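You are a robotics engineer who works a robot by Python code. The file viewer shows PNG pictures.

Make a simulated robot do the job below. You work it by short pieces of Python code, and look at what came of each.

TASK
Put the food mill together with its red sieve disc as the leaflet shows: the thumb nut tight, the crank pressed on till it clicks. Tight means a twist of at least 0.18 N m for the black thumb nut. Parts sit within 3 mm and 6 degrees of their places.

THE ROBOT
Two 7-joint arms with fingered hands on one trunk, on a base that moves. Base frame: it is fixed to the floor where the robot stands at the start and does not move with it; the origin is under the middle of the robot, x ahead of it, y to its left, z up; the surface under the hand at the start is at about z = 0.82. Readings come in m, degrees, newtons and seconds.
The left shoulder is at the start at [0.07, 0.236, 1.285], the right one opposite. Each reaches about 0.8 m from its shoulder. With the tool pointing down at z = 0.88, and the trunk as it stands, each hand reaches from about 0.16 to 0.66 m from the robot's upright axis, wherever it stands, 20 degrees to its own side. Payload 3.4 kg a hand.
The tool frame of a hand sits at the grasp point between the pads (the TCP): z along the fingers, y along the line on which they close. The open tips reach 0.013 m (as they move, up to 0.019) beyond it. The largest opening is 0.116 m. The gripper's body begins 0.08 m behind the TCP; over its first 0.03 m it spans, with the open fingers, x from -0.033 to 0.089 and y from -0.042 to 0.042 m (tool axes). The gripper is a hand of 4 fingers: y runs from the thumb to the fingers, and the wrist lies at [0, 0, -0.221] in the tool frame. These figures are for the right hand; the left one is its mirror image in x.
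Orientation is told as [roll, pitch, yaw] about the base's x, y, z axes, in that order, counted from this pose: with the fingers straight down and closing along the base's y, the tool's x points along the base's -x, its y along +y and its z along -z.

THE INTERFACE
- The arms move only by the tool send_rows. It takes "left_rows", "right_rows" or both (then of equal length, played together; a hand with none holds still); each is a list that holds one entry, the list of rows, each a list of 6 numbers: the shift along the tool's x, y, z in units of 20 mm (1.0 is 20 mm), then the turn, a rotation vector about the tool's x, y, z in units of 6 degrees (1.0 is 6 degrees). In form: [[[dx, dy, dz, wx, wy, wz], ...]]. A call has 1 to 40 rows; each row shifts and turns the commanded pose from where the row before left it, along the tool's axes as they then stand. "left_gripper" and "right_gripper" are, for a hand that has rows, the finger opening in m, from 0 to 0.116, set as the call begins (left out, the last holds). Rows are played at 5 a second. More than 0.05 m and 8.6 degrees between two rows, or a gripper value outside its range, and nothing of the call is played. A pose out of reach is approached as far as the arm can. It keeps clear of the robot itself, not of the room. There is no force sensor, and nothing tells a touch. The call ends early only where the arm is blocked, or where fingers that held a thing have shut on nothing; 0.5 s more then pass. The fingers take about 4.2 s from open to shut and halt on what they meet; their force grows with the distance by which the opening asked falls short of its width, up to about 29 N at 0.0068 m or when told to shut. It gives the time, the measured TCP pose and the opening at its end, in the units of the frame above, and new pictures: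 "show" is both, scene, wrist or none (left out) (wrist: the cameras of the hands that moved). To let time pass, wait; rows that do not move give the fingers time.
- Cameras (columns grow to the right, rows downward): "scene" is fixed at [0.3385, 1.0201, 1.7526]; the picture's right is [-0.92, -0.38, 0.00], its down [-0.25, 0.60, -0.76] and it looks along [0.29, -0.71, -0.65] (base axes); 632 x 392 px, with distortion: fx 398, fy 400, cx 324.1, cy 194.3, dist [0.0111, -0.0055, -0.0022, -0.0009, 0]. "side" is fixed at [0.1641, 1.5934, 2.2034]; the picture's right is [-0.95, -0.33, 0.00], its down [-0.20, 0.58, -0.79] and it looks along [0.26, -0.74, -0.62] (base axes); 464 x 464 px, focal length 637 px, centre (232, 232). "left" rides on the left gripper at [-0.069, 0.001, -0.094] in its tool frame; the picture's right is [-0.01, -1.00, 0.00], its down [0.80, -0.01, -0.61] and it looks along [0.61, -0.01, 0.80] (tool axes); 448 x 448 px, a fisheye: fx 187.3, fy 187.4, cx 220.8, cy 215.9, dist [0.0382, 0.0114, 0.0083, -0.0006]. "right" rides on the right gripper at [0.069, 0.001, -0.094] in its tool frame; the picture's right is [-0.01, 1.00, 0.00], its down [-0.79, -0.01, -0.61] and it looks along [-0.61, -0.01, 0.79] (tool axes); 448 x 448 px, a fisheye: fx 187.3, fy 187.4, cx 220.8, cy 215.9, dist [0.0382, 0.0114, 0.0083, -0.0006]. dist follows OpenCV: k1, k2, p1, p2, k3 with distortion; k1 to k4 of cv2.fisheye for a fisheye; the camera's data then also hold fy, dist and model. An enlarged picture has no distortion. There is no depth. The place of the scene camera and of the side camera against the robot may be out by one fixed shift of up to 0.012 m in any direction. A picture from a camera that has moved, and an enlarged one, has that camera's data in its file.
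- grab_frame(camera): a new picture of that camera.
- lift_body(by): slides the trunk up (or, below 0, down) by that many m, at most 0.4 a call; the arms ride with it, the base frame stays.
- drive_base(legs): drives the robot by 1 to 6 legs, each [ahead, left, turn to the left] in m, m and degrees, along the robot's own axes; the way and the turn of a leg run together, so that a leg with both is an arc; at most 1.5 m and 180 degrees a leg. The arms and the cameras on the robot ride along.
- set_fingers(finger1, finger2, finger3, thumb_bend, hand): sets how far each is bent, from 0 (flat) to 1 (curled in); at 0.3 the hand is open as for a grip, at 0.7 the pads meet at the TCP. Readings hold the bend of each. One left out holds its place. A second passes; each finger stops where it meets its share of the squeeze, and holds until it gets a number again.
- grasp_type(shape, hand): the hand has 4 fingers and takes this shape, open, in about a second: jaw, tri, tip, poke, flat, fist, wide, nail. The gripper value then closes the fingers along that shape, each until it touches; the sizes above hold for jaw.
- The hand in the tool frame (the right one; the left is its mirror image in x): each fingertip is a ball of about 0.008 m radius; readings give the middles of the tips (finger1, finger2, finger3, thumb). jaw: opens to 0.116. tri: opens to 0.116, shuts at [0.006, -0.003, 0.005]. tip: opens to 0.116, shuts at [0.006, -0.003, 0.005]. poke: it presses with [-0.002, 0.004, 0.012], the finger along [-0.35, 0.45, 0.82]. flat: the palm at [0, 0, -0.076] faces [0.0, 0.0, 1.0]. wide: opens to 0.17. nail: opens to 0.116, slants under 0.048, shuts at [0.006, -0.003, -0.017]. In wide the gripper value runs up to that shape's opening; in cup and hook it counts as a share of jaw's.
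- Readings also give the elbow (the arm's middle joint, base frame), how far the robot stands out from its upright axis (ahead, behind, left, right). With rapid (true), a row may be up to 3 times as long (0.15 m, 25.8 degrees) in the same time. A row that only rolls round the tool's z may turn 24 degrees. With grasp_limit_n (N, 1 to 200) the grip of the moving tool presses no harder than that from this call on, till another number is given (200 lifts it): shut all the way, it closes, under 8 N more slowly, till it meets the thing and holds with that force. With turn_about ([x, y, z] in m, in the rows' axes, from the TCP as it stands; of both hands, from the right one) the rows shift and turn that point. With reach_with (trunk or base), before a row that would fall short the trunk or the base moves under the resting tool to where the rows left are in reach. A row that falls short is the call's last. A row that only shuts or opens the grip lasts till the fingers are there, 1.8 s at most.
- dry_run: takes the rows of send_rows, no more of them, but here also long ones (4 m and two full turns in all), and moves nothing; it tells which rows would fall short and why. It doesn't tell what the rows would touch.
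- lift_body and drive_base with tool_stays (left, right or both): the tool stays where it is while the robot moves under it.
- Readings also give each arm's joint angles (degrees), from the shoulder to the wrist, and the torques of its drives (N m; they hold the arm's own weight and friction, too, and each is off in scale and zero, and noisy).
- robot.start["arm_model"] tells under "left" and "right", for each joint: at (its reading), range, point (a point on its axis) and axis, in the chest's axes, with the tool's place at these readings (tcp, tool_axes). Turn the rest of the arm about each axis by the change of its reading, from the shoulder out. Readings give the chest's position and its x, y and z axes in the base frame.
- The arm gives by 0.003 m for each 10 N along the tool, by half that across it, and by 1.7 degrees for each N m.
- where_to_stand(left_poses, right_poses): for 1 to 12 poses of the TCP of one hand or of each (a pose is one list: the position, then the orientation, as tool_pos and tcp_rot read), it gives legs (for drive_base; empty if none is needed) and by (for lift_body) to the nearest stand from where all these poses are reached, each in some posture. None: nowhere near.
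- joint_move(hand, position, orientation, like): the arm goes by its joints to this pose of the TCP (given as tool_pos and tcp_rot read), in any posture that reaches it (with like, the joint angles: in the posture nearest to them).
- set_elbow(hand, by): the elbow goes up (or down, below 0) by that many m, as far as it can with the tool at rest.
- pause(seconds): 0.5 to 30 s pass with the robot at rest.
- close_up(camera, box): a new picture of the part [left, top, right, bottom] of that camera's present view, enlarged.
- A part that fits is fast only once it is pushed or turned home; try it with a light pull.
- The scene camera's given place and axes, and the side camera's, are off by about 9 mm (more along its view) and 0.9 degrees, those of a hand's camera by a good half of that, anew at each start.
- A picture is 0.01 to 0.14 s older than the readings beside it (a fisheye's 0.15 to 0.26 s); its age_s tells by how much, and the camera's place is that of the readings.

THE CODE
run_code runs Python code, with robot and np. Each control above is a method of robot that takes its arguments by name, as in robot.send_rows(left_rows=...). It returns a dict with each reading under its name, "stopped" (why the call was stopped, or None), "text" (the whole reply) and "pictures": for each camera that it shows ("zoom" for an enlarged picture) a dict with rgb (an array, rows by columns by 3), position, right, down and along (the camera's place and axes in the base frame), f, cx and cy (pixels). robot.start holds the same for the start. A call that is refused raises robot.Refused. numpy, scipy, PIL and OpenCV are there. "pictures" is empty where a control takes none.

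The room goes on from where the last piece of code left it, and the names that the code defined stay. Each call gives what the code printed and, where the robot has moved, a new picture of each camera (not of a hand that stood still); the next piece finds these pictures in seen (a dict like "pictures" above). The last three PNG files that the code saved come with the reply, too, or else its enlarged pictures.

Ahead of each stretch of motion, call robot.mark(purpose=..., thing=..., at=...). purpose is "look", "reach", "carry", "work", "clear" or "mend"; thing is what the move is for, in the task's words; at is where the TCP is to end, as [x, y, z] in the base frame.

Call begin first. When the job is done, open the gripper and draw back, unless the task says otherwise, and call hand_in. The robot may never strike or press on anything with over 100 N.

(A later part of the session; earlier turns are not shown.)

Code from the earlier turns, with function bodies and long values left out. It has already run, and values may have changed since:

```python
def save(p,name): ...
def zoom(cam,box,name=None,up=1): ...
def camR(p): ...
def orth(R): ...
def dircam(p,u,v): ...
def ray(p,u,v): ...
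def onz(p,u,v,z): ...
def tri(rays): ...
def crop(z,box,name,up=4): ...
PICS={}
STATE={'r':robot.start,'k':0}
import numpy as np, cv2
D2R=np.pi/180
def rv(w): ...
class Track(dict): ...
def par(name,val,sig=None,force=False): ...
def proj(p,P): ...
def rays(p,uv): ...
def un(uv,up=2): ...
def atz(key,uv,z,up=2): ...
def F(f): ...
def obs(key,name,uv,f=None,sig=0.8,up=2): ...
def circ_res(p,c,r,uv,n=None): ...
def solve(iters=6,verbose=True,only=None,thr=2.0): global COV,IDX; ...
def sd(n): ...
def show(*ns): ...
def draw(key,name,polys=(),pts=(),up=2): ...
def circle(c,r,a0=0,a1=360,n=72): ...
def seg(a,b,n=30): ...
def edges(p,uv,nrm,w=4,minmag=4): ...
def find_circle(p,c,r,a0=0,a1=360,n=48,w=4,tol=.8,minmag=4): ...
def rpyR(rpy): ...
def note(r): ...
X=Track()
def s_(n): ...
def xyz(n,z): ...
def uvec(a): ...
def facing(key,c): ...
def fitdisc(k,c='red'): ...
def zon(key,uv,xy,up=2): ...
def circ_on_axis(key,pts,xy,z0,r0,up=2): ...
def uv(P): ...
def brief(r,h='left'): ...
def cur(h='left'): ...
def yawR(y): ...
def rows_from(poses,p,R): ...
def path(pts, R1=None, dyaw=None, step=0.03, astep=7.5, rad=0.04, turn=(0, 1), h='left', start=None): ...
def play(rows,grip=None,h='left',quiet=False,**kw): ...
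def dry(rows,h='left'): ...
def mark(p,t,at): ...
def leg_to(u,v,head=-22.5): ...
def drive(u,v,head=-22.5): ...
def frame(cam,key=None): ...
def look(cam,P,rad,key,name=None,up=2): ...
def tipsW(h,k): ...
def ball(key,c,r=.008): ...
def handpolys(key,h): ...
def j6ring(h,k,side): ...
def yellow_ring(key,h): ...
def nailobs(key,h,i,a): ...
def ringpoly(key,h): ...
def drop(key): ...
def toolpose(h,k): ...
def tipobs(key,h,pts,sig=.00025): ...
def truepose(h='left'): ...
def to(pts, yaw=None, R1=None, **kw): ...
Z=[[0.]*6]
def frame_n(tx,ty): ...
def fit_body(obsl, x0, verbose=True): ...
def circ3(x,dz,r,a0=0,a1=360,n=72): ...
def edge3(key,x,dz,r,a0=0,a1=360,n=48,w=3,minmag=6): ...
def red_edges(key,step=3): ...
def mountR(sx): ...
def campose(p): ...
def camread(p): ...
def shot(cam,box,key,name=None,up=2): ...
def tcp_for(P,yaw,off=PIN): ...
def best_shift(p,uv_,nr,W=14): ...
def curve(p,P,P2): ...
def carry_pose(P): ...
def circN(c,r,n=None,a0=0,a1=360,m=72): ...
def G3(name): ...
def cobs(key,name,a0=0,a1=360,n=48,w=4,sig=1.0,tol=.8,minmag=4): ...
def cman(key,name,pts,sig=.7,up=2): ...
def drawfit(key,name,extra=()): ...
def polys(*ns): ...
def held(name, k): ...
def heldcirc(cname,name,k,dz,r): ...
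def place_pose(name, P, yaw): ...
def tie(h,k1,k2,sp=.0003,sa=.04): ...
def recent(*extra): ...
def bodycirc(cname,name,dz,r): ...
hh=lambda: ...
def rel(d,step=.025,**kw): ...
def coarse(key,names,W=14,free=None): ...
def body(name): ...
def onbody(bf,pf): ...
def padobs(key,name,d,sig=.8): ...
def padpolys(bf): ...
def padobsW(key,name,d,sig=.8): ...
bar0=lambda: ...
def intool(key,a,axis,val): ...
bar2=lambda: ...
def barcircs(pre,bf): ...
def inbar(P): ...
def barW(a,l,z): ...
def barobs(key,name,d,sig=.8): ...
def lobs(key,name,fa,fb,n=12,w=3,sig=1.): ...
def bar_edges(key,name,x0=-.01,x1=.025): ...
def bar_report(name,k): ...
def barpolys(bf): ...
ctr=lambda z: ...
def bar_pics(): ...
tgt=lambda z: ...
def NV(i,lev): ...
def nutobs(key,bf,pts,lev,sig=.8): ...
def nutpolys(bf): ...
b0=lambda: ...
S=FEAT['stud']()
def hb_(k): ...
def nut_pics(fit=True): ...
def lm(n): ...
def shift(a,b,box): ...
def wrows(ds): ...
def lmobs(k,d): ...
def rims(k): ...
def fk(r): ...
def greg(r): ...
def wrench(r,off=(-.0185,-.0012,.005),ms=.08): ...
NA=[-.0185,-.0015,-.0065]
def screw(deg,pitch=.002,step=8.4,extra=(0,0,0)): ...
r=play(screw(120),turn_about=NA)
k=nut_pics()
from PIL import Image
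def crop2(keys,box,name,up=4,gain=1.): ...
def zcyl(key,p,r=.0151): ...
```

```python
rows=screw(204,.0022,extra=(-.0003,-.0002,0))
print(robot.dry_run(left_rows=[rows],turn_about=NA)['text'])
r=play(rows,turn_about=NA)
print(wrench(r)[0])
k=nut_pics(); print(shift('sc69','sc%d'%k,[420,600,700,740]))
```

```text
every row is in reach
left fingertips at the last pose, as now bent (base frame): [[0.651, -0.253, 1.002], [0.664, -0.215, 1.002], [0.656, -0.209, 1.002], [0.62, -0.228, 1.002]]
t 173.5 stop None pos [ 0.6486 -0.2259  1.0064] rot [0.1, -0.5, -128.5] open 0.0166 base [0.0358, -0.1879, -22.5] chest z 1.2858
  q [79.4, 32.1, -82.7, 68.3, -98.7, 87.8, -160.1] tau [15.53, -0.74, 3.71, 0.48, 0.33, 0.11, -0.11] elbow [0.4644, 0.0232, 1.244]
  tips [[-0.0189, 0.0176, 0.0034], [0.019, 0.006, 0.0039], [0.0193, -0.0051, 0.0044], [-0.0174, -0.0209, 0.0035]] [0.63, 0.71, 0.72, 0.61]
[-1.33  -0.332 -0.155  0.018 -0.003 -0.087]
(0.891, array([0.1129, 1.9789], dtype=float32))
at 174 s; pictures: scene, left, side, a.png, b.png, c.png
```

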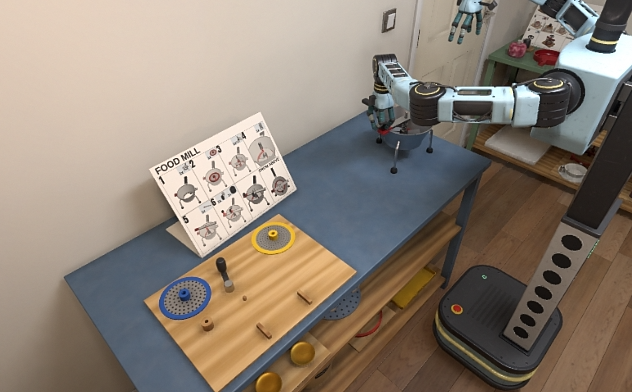

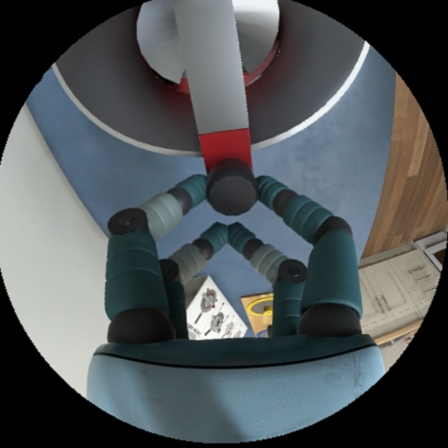

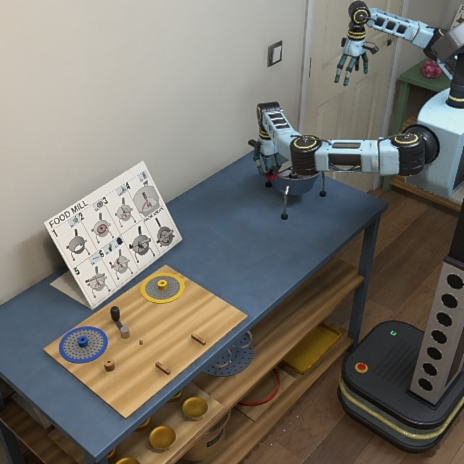

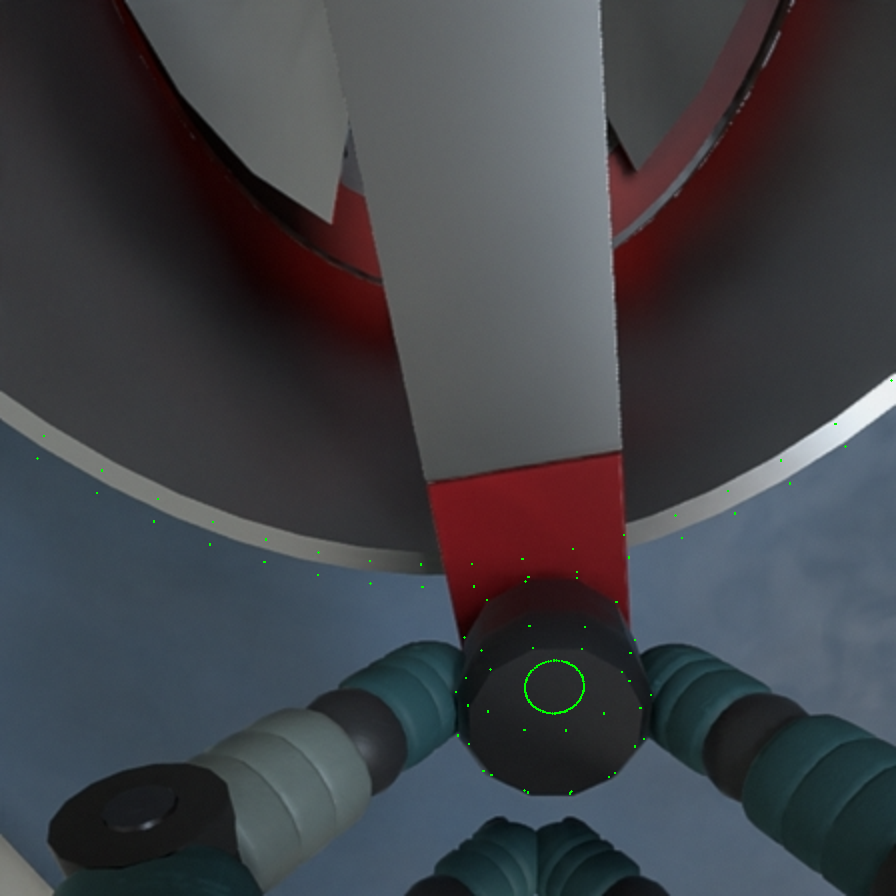

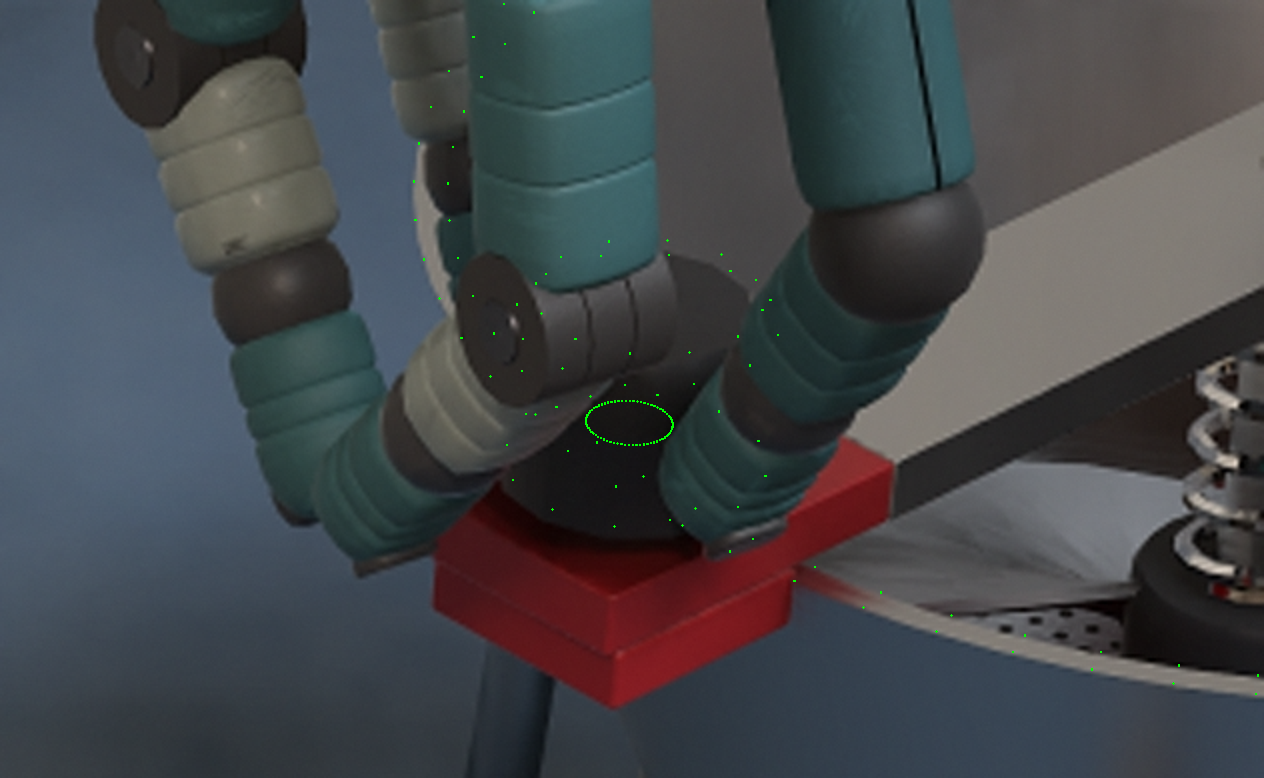

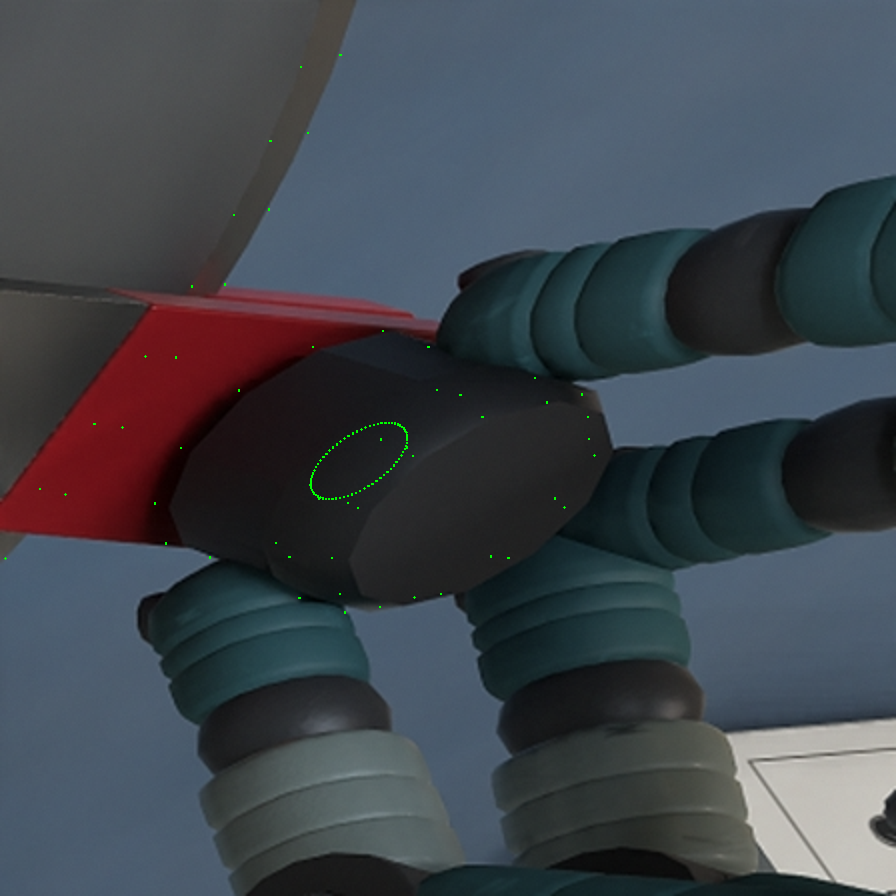

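```python
for p in [(543,518),(605,537),(668,537)]: print(zcyl('sc%d'%k,p))
rows=screw(-330,0,step=15,extra=(0,0,.002))
try: print(robot.dry_run(left_rows=[rows],turn_about=NA)['text'])
except Exception as e: print(e)
r=play(Z,grip=.046); print(wrench(r)[0])
assert r['left_opening']>.042
try:
    r=play(rows,turn_about=NA)
except robot.Refused as e:
    print('refused',e); r=play(screw(-330,0,step=8.4,extra=(0,0,.002)),turn_about=NA)
print(wrench(r)[0])
k=nut_pics(); print(shift('sc69','sc%d'%k,[420,600,700,740]))
```

```text
(np.float64(0.9914), np.float64(67.2))
(np.float64(0.9911), np.float64(97.0))
(np.float64(0.9911), np.float64(124.7))
every row is in reach
left fingertips at the last pose, as now bent (base frame): [[0.642, -0.259, 1.004], [0.673, -0.233, 1.004], [0.669, -0.223, 1.004], [0.629, -0.222, 1.004]]
t 174.7 stop None pos [ 0.6481 -0.2258  1.0066] rot [0.1, -0.5, -128.5] open 0.0463 base [0.0357, -0.1879, -22.5] chest z 1.2863
  q [79.4, 32.1, -82.7, 68.3, -98.7, 87.8, -160.0] tau [15.49, 0.36, 3.85, -0.03, 0.08, -0.01, -0.02] elbow [0.4644, 0.0232, 1.244]
  tips [[-0.0182, 0.0306, 0.0045], [0.0191, 0.0295, 0.0043], [0.0193, -0.0307, 0.0048], [-0.0193, -0.0315, 0.0054]] [0.54, 0.55, 0.55, 0.54]
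[ 0.01   0.01  -0.187 -0.02   0.018 -0.007]
refused row 1 steps farther than a row can; nothing moved
t 183.3 stop None pos [ 0.6531 -0.2357  1.0076] rot [-0.1, -0.2, -158.6] open 0.0463 base [0.0357, -0.1879, -22.5] chest z 1.2863
  q [70.0, 26.4, -64.3, 64.1, -113.2, 96.3, 166.6] tau [15.18, 0.36, 3.47, 1.83, 0.08, 0.07, 0.02] elbow [0.4557, -0.0021, 1.2109]
  tips [[-0.0182, 0.0306, 0.0045], [0.0192, 0.0308, 0.0041], [0.0193, -0.0307, 0.0048], [-0.0193, -0.0315, 0.0054]] [0.54, 0.55, 0.55, 0.54]
[-0.291  0.151 -0.24  -0.008 -0.003  0.034]
(0.872, array([0.2856, 1.1162], dtype=float32))
at 183 s; pictures: scene, left, side, a.png, b.png, c.png
```

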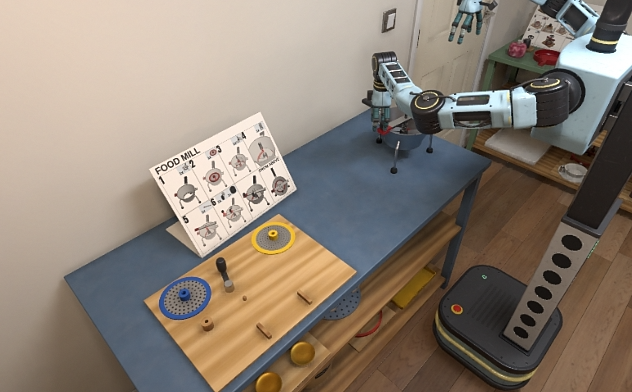

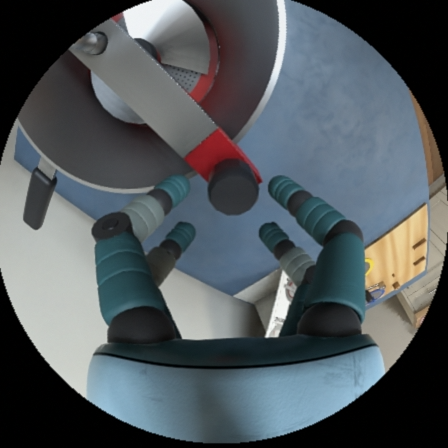

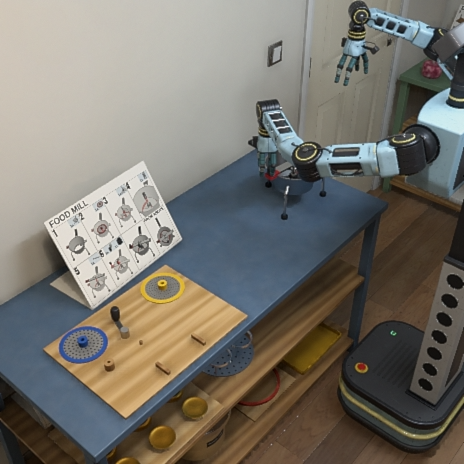

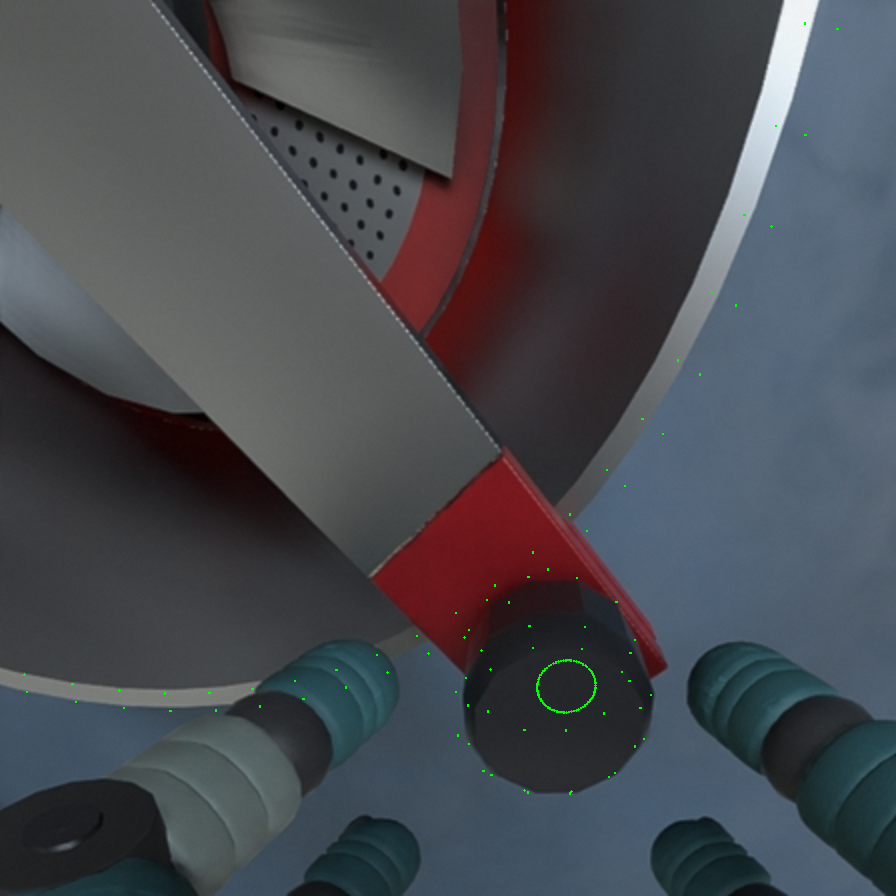

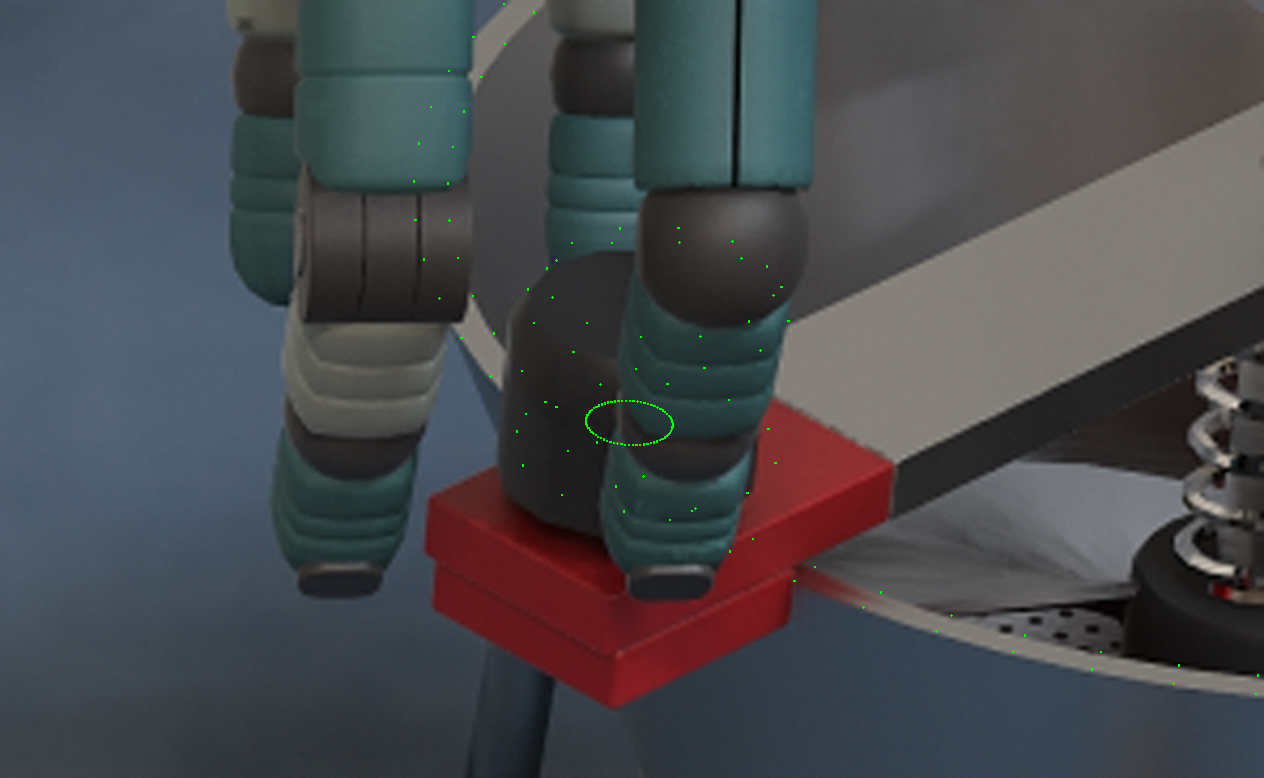

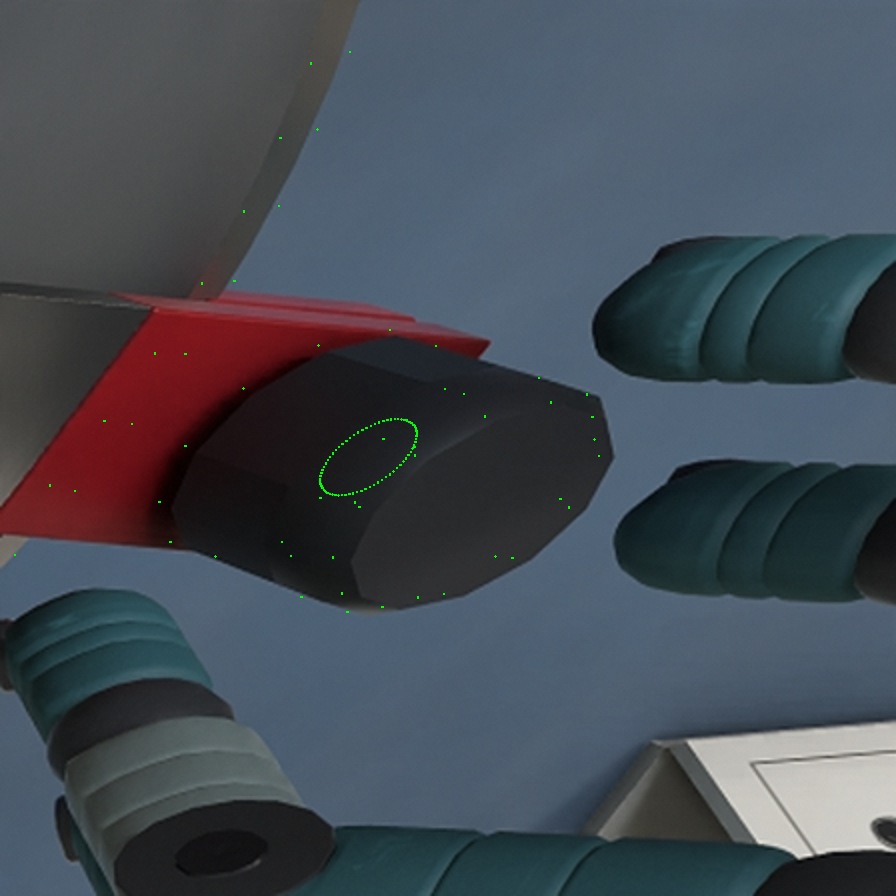

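```python
crop2(['lz%d'%k],[0,0,896,896],'a.png',2,1.7)
```

```text
at 183 s; pictures: a.png
```

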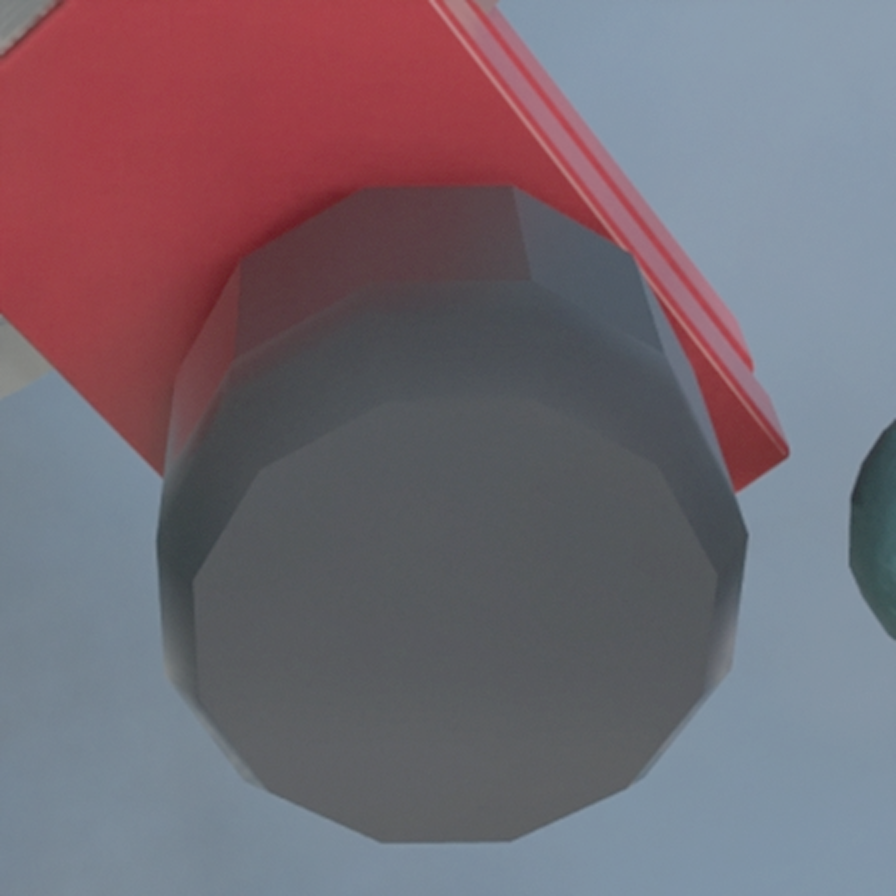

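```python
def nut_in_hand(k,top,bot):
    nm='hn%d'%k; par(nm,[-.0178,-.0015,-.005,0,0,15*D2R],[.004,.004,.004,.02,.02,.1])
    print(max(e for _,e in nutobs('lz%d'%k,lambda:held(nm,k),top,0)+nutobs('lz%d'%k,lambda:held(nm,k),bot,1)))
    solve(4,False,only=[nm]); print(X[nm],X[nm][5]/D2R); return X[nm]
x=nut_in_hand(k,[(263,469),(388,402),(537,399),(657,464),(717,574),(706,690),(200,695),(194,580)],[(241,259),(364,188),(512,186),(633,254)])
d=np.array([x[0]+.0187,x[1]+.0005,0]); print(d)
r=play([list(d/.02)+[0,0,0]]+Z*6,grip=0,grasp_limit_n=18); print(wrench(r)[0])
k=STATE['k']; shot('left',[195,145,270,220],'lz%d'%k); crop2(['lz%d'%k],[0,0,896,896],'a.png',2,1.7); look('scene',S+[0,0,.005],.035,'sc%d'%k,'b.png')
```

```text
0.9
[-0.0174 -0.0023 -0.0048 -0.0056 -0.0026  0.2412] 13.820379630759147
[ 0.0013 -0.0018  0.    ]
t 185.2 stop None pos [ 0.6544 -0.2332  1.008 ] rot [-0.1, -0.2, -158.7] open 0.0176 base [0.0358, -0.1879, -22.5] chest z 1.2863
  q [69.9, 26.8, -64.3, 64.3, -113.2, 96.2, 166.3] tau [15.63, 0.16, 3.47, 1.9, 0.1, 0.04, -0.01] elbow [0.4538, 0.0029, 1.2088]
  tips [[-0.0195, 0.0218, 0.0039], [0.0192, 0.0103, 0.0047], [0.0188, -0.006, 0.0043], [-0.0185, -0.0232, 0.0052]] [0.6, 0.69, 0.71, 0.61]
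[-0.283 -0.06  -0.026  0.006 -0.009 -0.001]
at 185 s; pictures: scene, left, side, a.png, b.png
```

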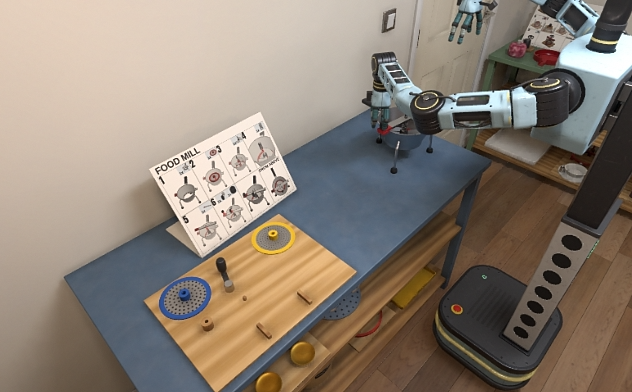

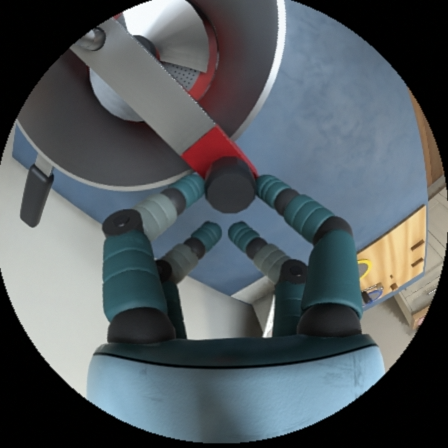

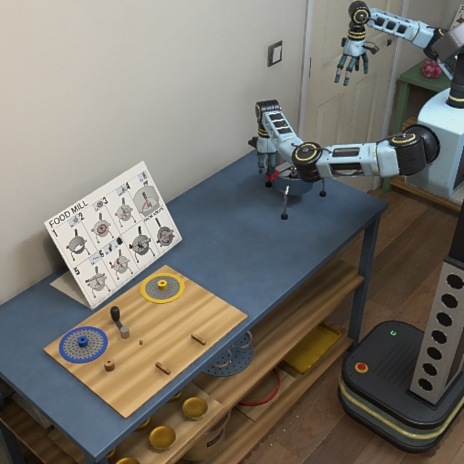

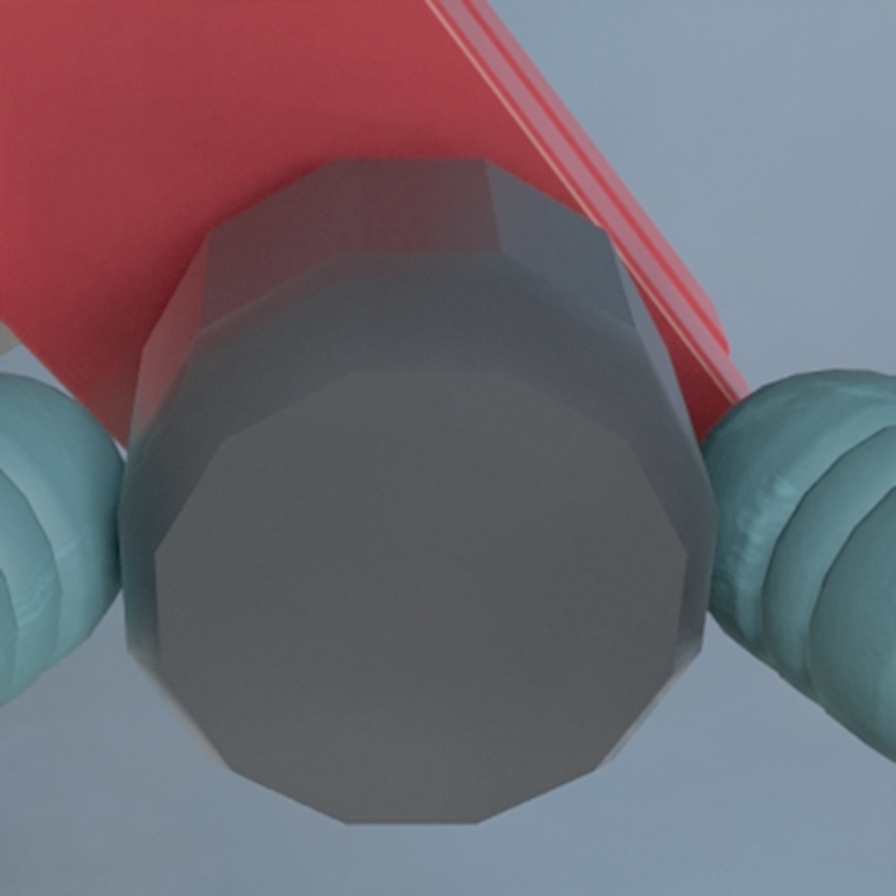

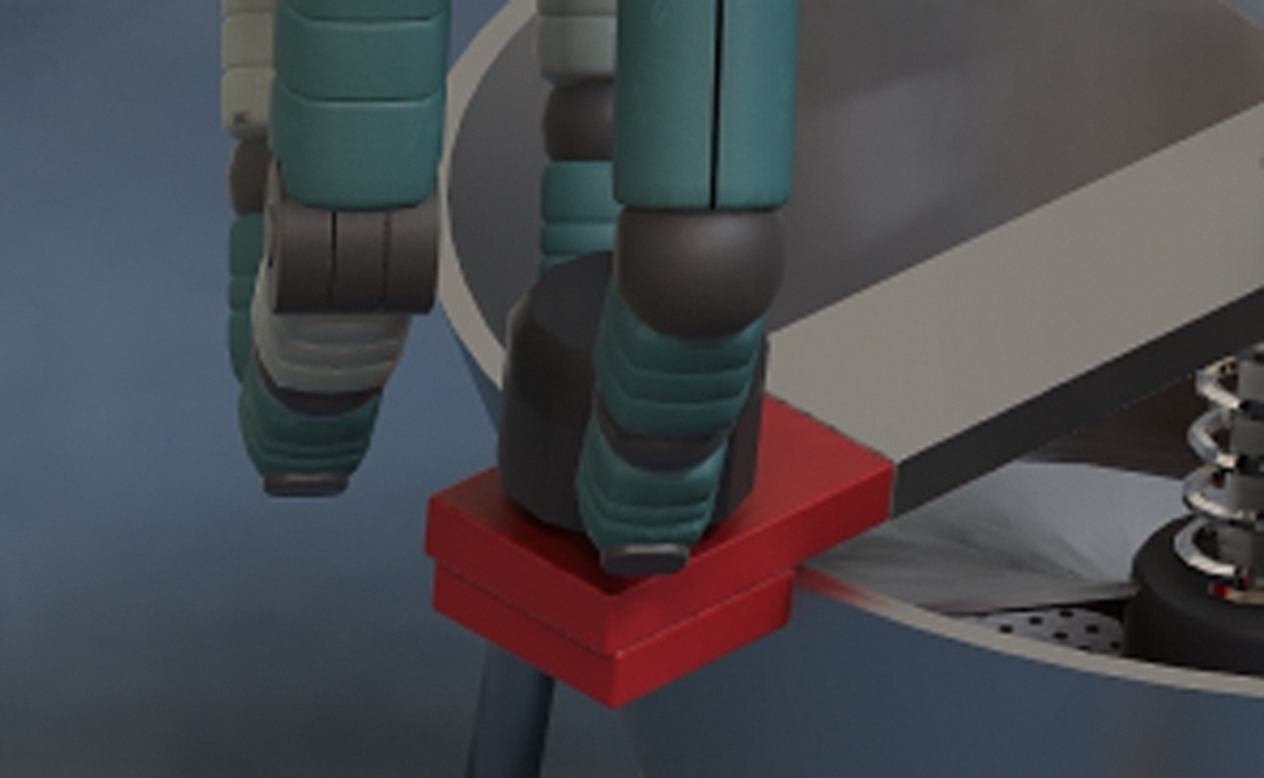

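```python
x=nut_in_hand(k,[(225,441),(353,372),(504,369),(627,436),(687,550),(676,668),(163,672),(156,555)],[(208,232),(332,160),(485,159),(606,229)])
NA=list(x[:3])
r=play(Z*3); print(wrench(r)[0])
assert r['left_fingertips'][0][1]-r['left_fingertips'][3][1]<.042
r=play(screw(328,.002),turn_about=NA); print(wrench(r)[0])
k=nut_pics(); print(shift('sc69','sc%d'%k,[420,600,700,740])); crop2(['lz%d'%k],[0,0,896,896],'a.png',2,1.7)
```

```text
1.8
[-0.0192 -0.0005 -0.0055 -0.0064 -0.0001  0.2462] 14.10355270822904
t 186.5 stop None pos [ 0.6547 -0.2318  1.0062] rot [-0.1, -0.2, -158.7] open 0.0159 base [0.0357, -0.1879, -22.5] chest z 1.2863
  q [69.8, 26.9, -64.3, 64.5, -113.2, 96.1, 166.3] tau [18.63, 0.49, 4.44, 2.71, 0.21, -0.03, 0.0] elbow [0.4552, 0.0029, 1.2096]
  tips [[-0.0186, 0.02, 0.0039], [0.0188, 0.0057, 0.0042], [0.0188, -0.0037, 0.0044], [-0.0185, -0.0185, 0.0035]] [0.62, 0.71, 0.72, 0.61]
[-0.236 -0.457  4.169  0.013 -0.026 -0.003]
t 195.0 stop None pos [ 0.649  -0.2245  1.0062] rot [0.1, -0.1, -126.6] open 0.0156 base [0.0357, -0.1879, -22.5] chest z 1.2855
  q [79.6, 32.6, -83.0, 69.3, -98.8, 87.7, -157.5] tau [19.56, 0.46, 5.18, 0.6, 0.04, -0.02, -0.1] elbow [0.4612, 0.0245, 1.2472]
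  tips [[-0.0186, 0.0194, 0.004], [0.0188, 0.0057, 0.0042], [0.0188, -0.0037, 0.0044], [-0.0176, -0.02, 0.0041]] [0.62, 0.71, 0.72, 0.61]
[ 0.195  0.268  5.123  0.018 -0.028 -0.096]
(0.873, array([ 1.1893, -9.0694], dtype=float32))
at 195 s; pictures: scene, left, side, b.png, c.png, a.png
```

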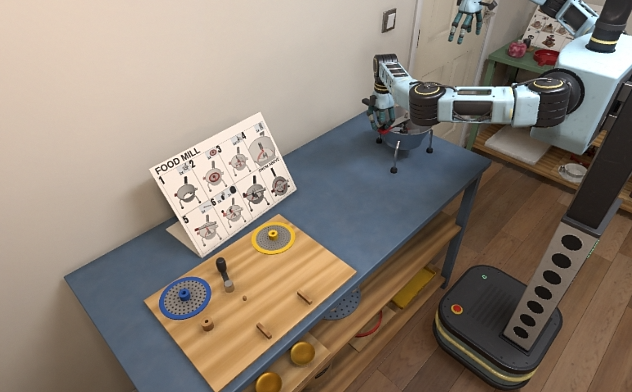

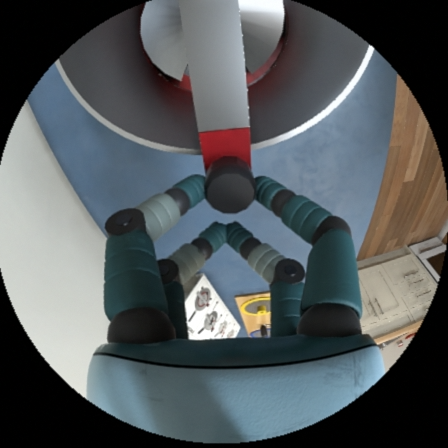

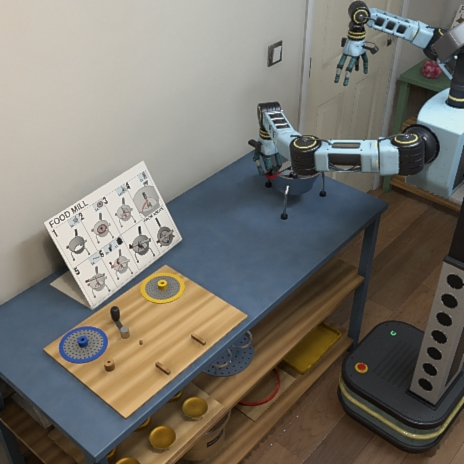

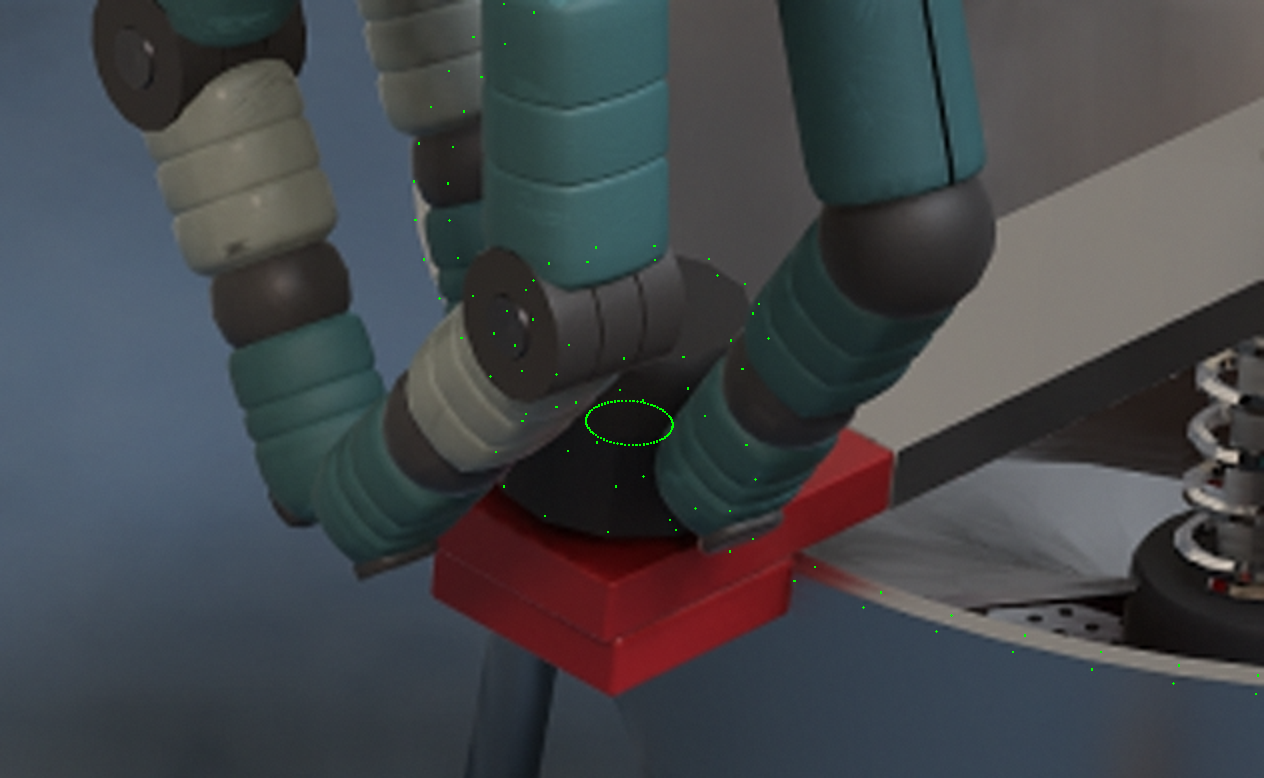

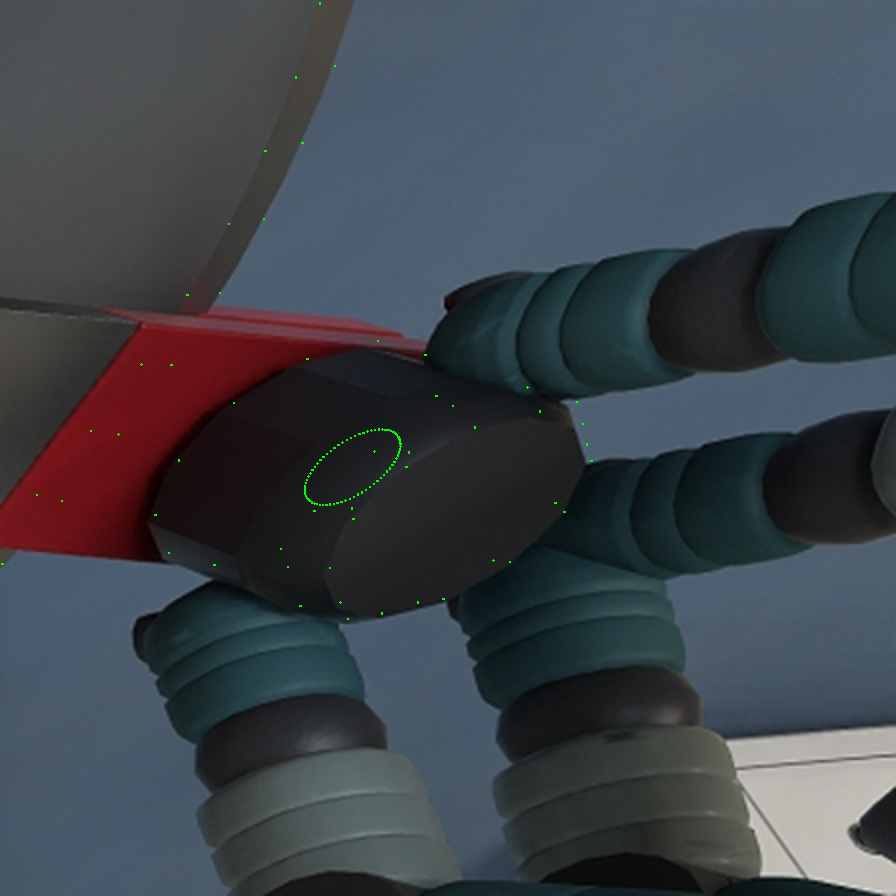

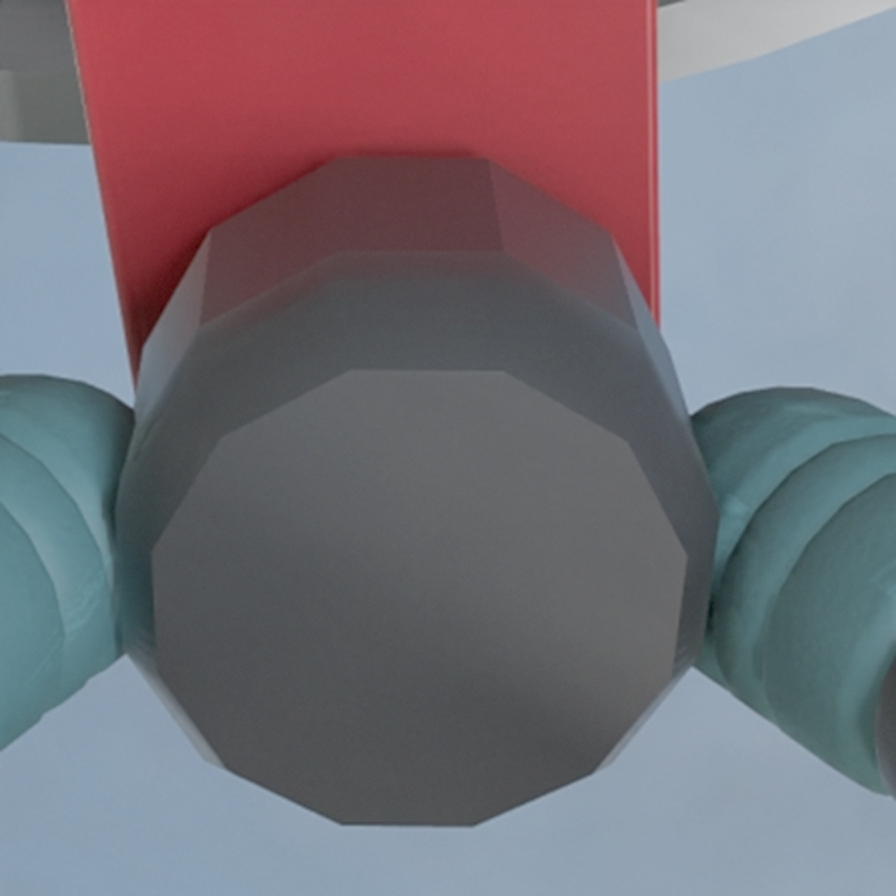

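```python
rows=screw(8,.002,step=2.8,extra=(0,0,-.003))
r=play(rows,turn_about=NA); print(wrench(r)[0])
k=nut_pics(); print(shift('sc69','sc%d'%k,[420,600,700,740])); crop2(['lz%d'%k],[0,0,896,896],'a.png',2,1.7)
```

```text
t 196.2 stop None pos [ 0.6503 -0.2258  1.004 ] rot [0.1, -0.2, -134.7] open 0.0156 base [0.0358, -0.1879, -22.5] chest z 1.2855
  q [79.7, 31.9, -83.4, 68.0, -98.6, 87.5, -166.2] tau [17.66, -0.58, 4.41, 0.21, 0.29, 0.0, -0.08] elbow [0.4608, 0.0201, 1.2419]
  tips [[-0.0186, 0.0194, 0.004], [0.0188, 0.0057, 0.0042], [0.0188, -0.0037, 0.0044], [-0.0176, -0.02, 0.0041]] [0.63, 0.71, 0.72, 0.61]
[-0.664 -0.41   2.338  0.007  0.013 -0.067]
(0.848, array([-1.8482,  4.7781], dtype=float32))
at 196 s; pictures: scene, left, side, b.png, c.png, a.png
```

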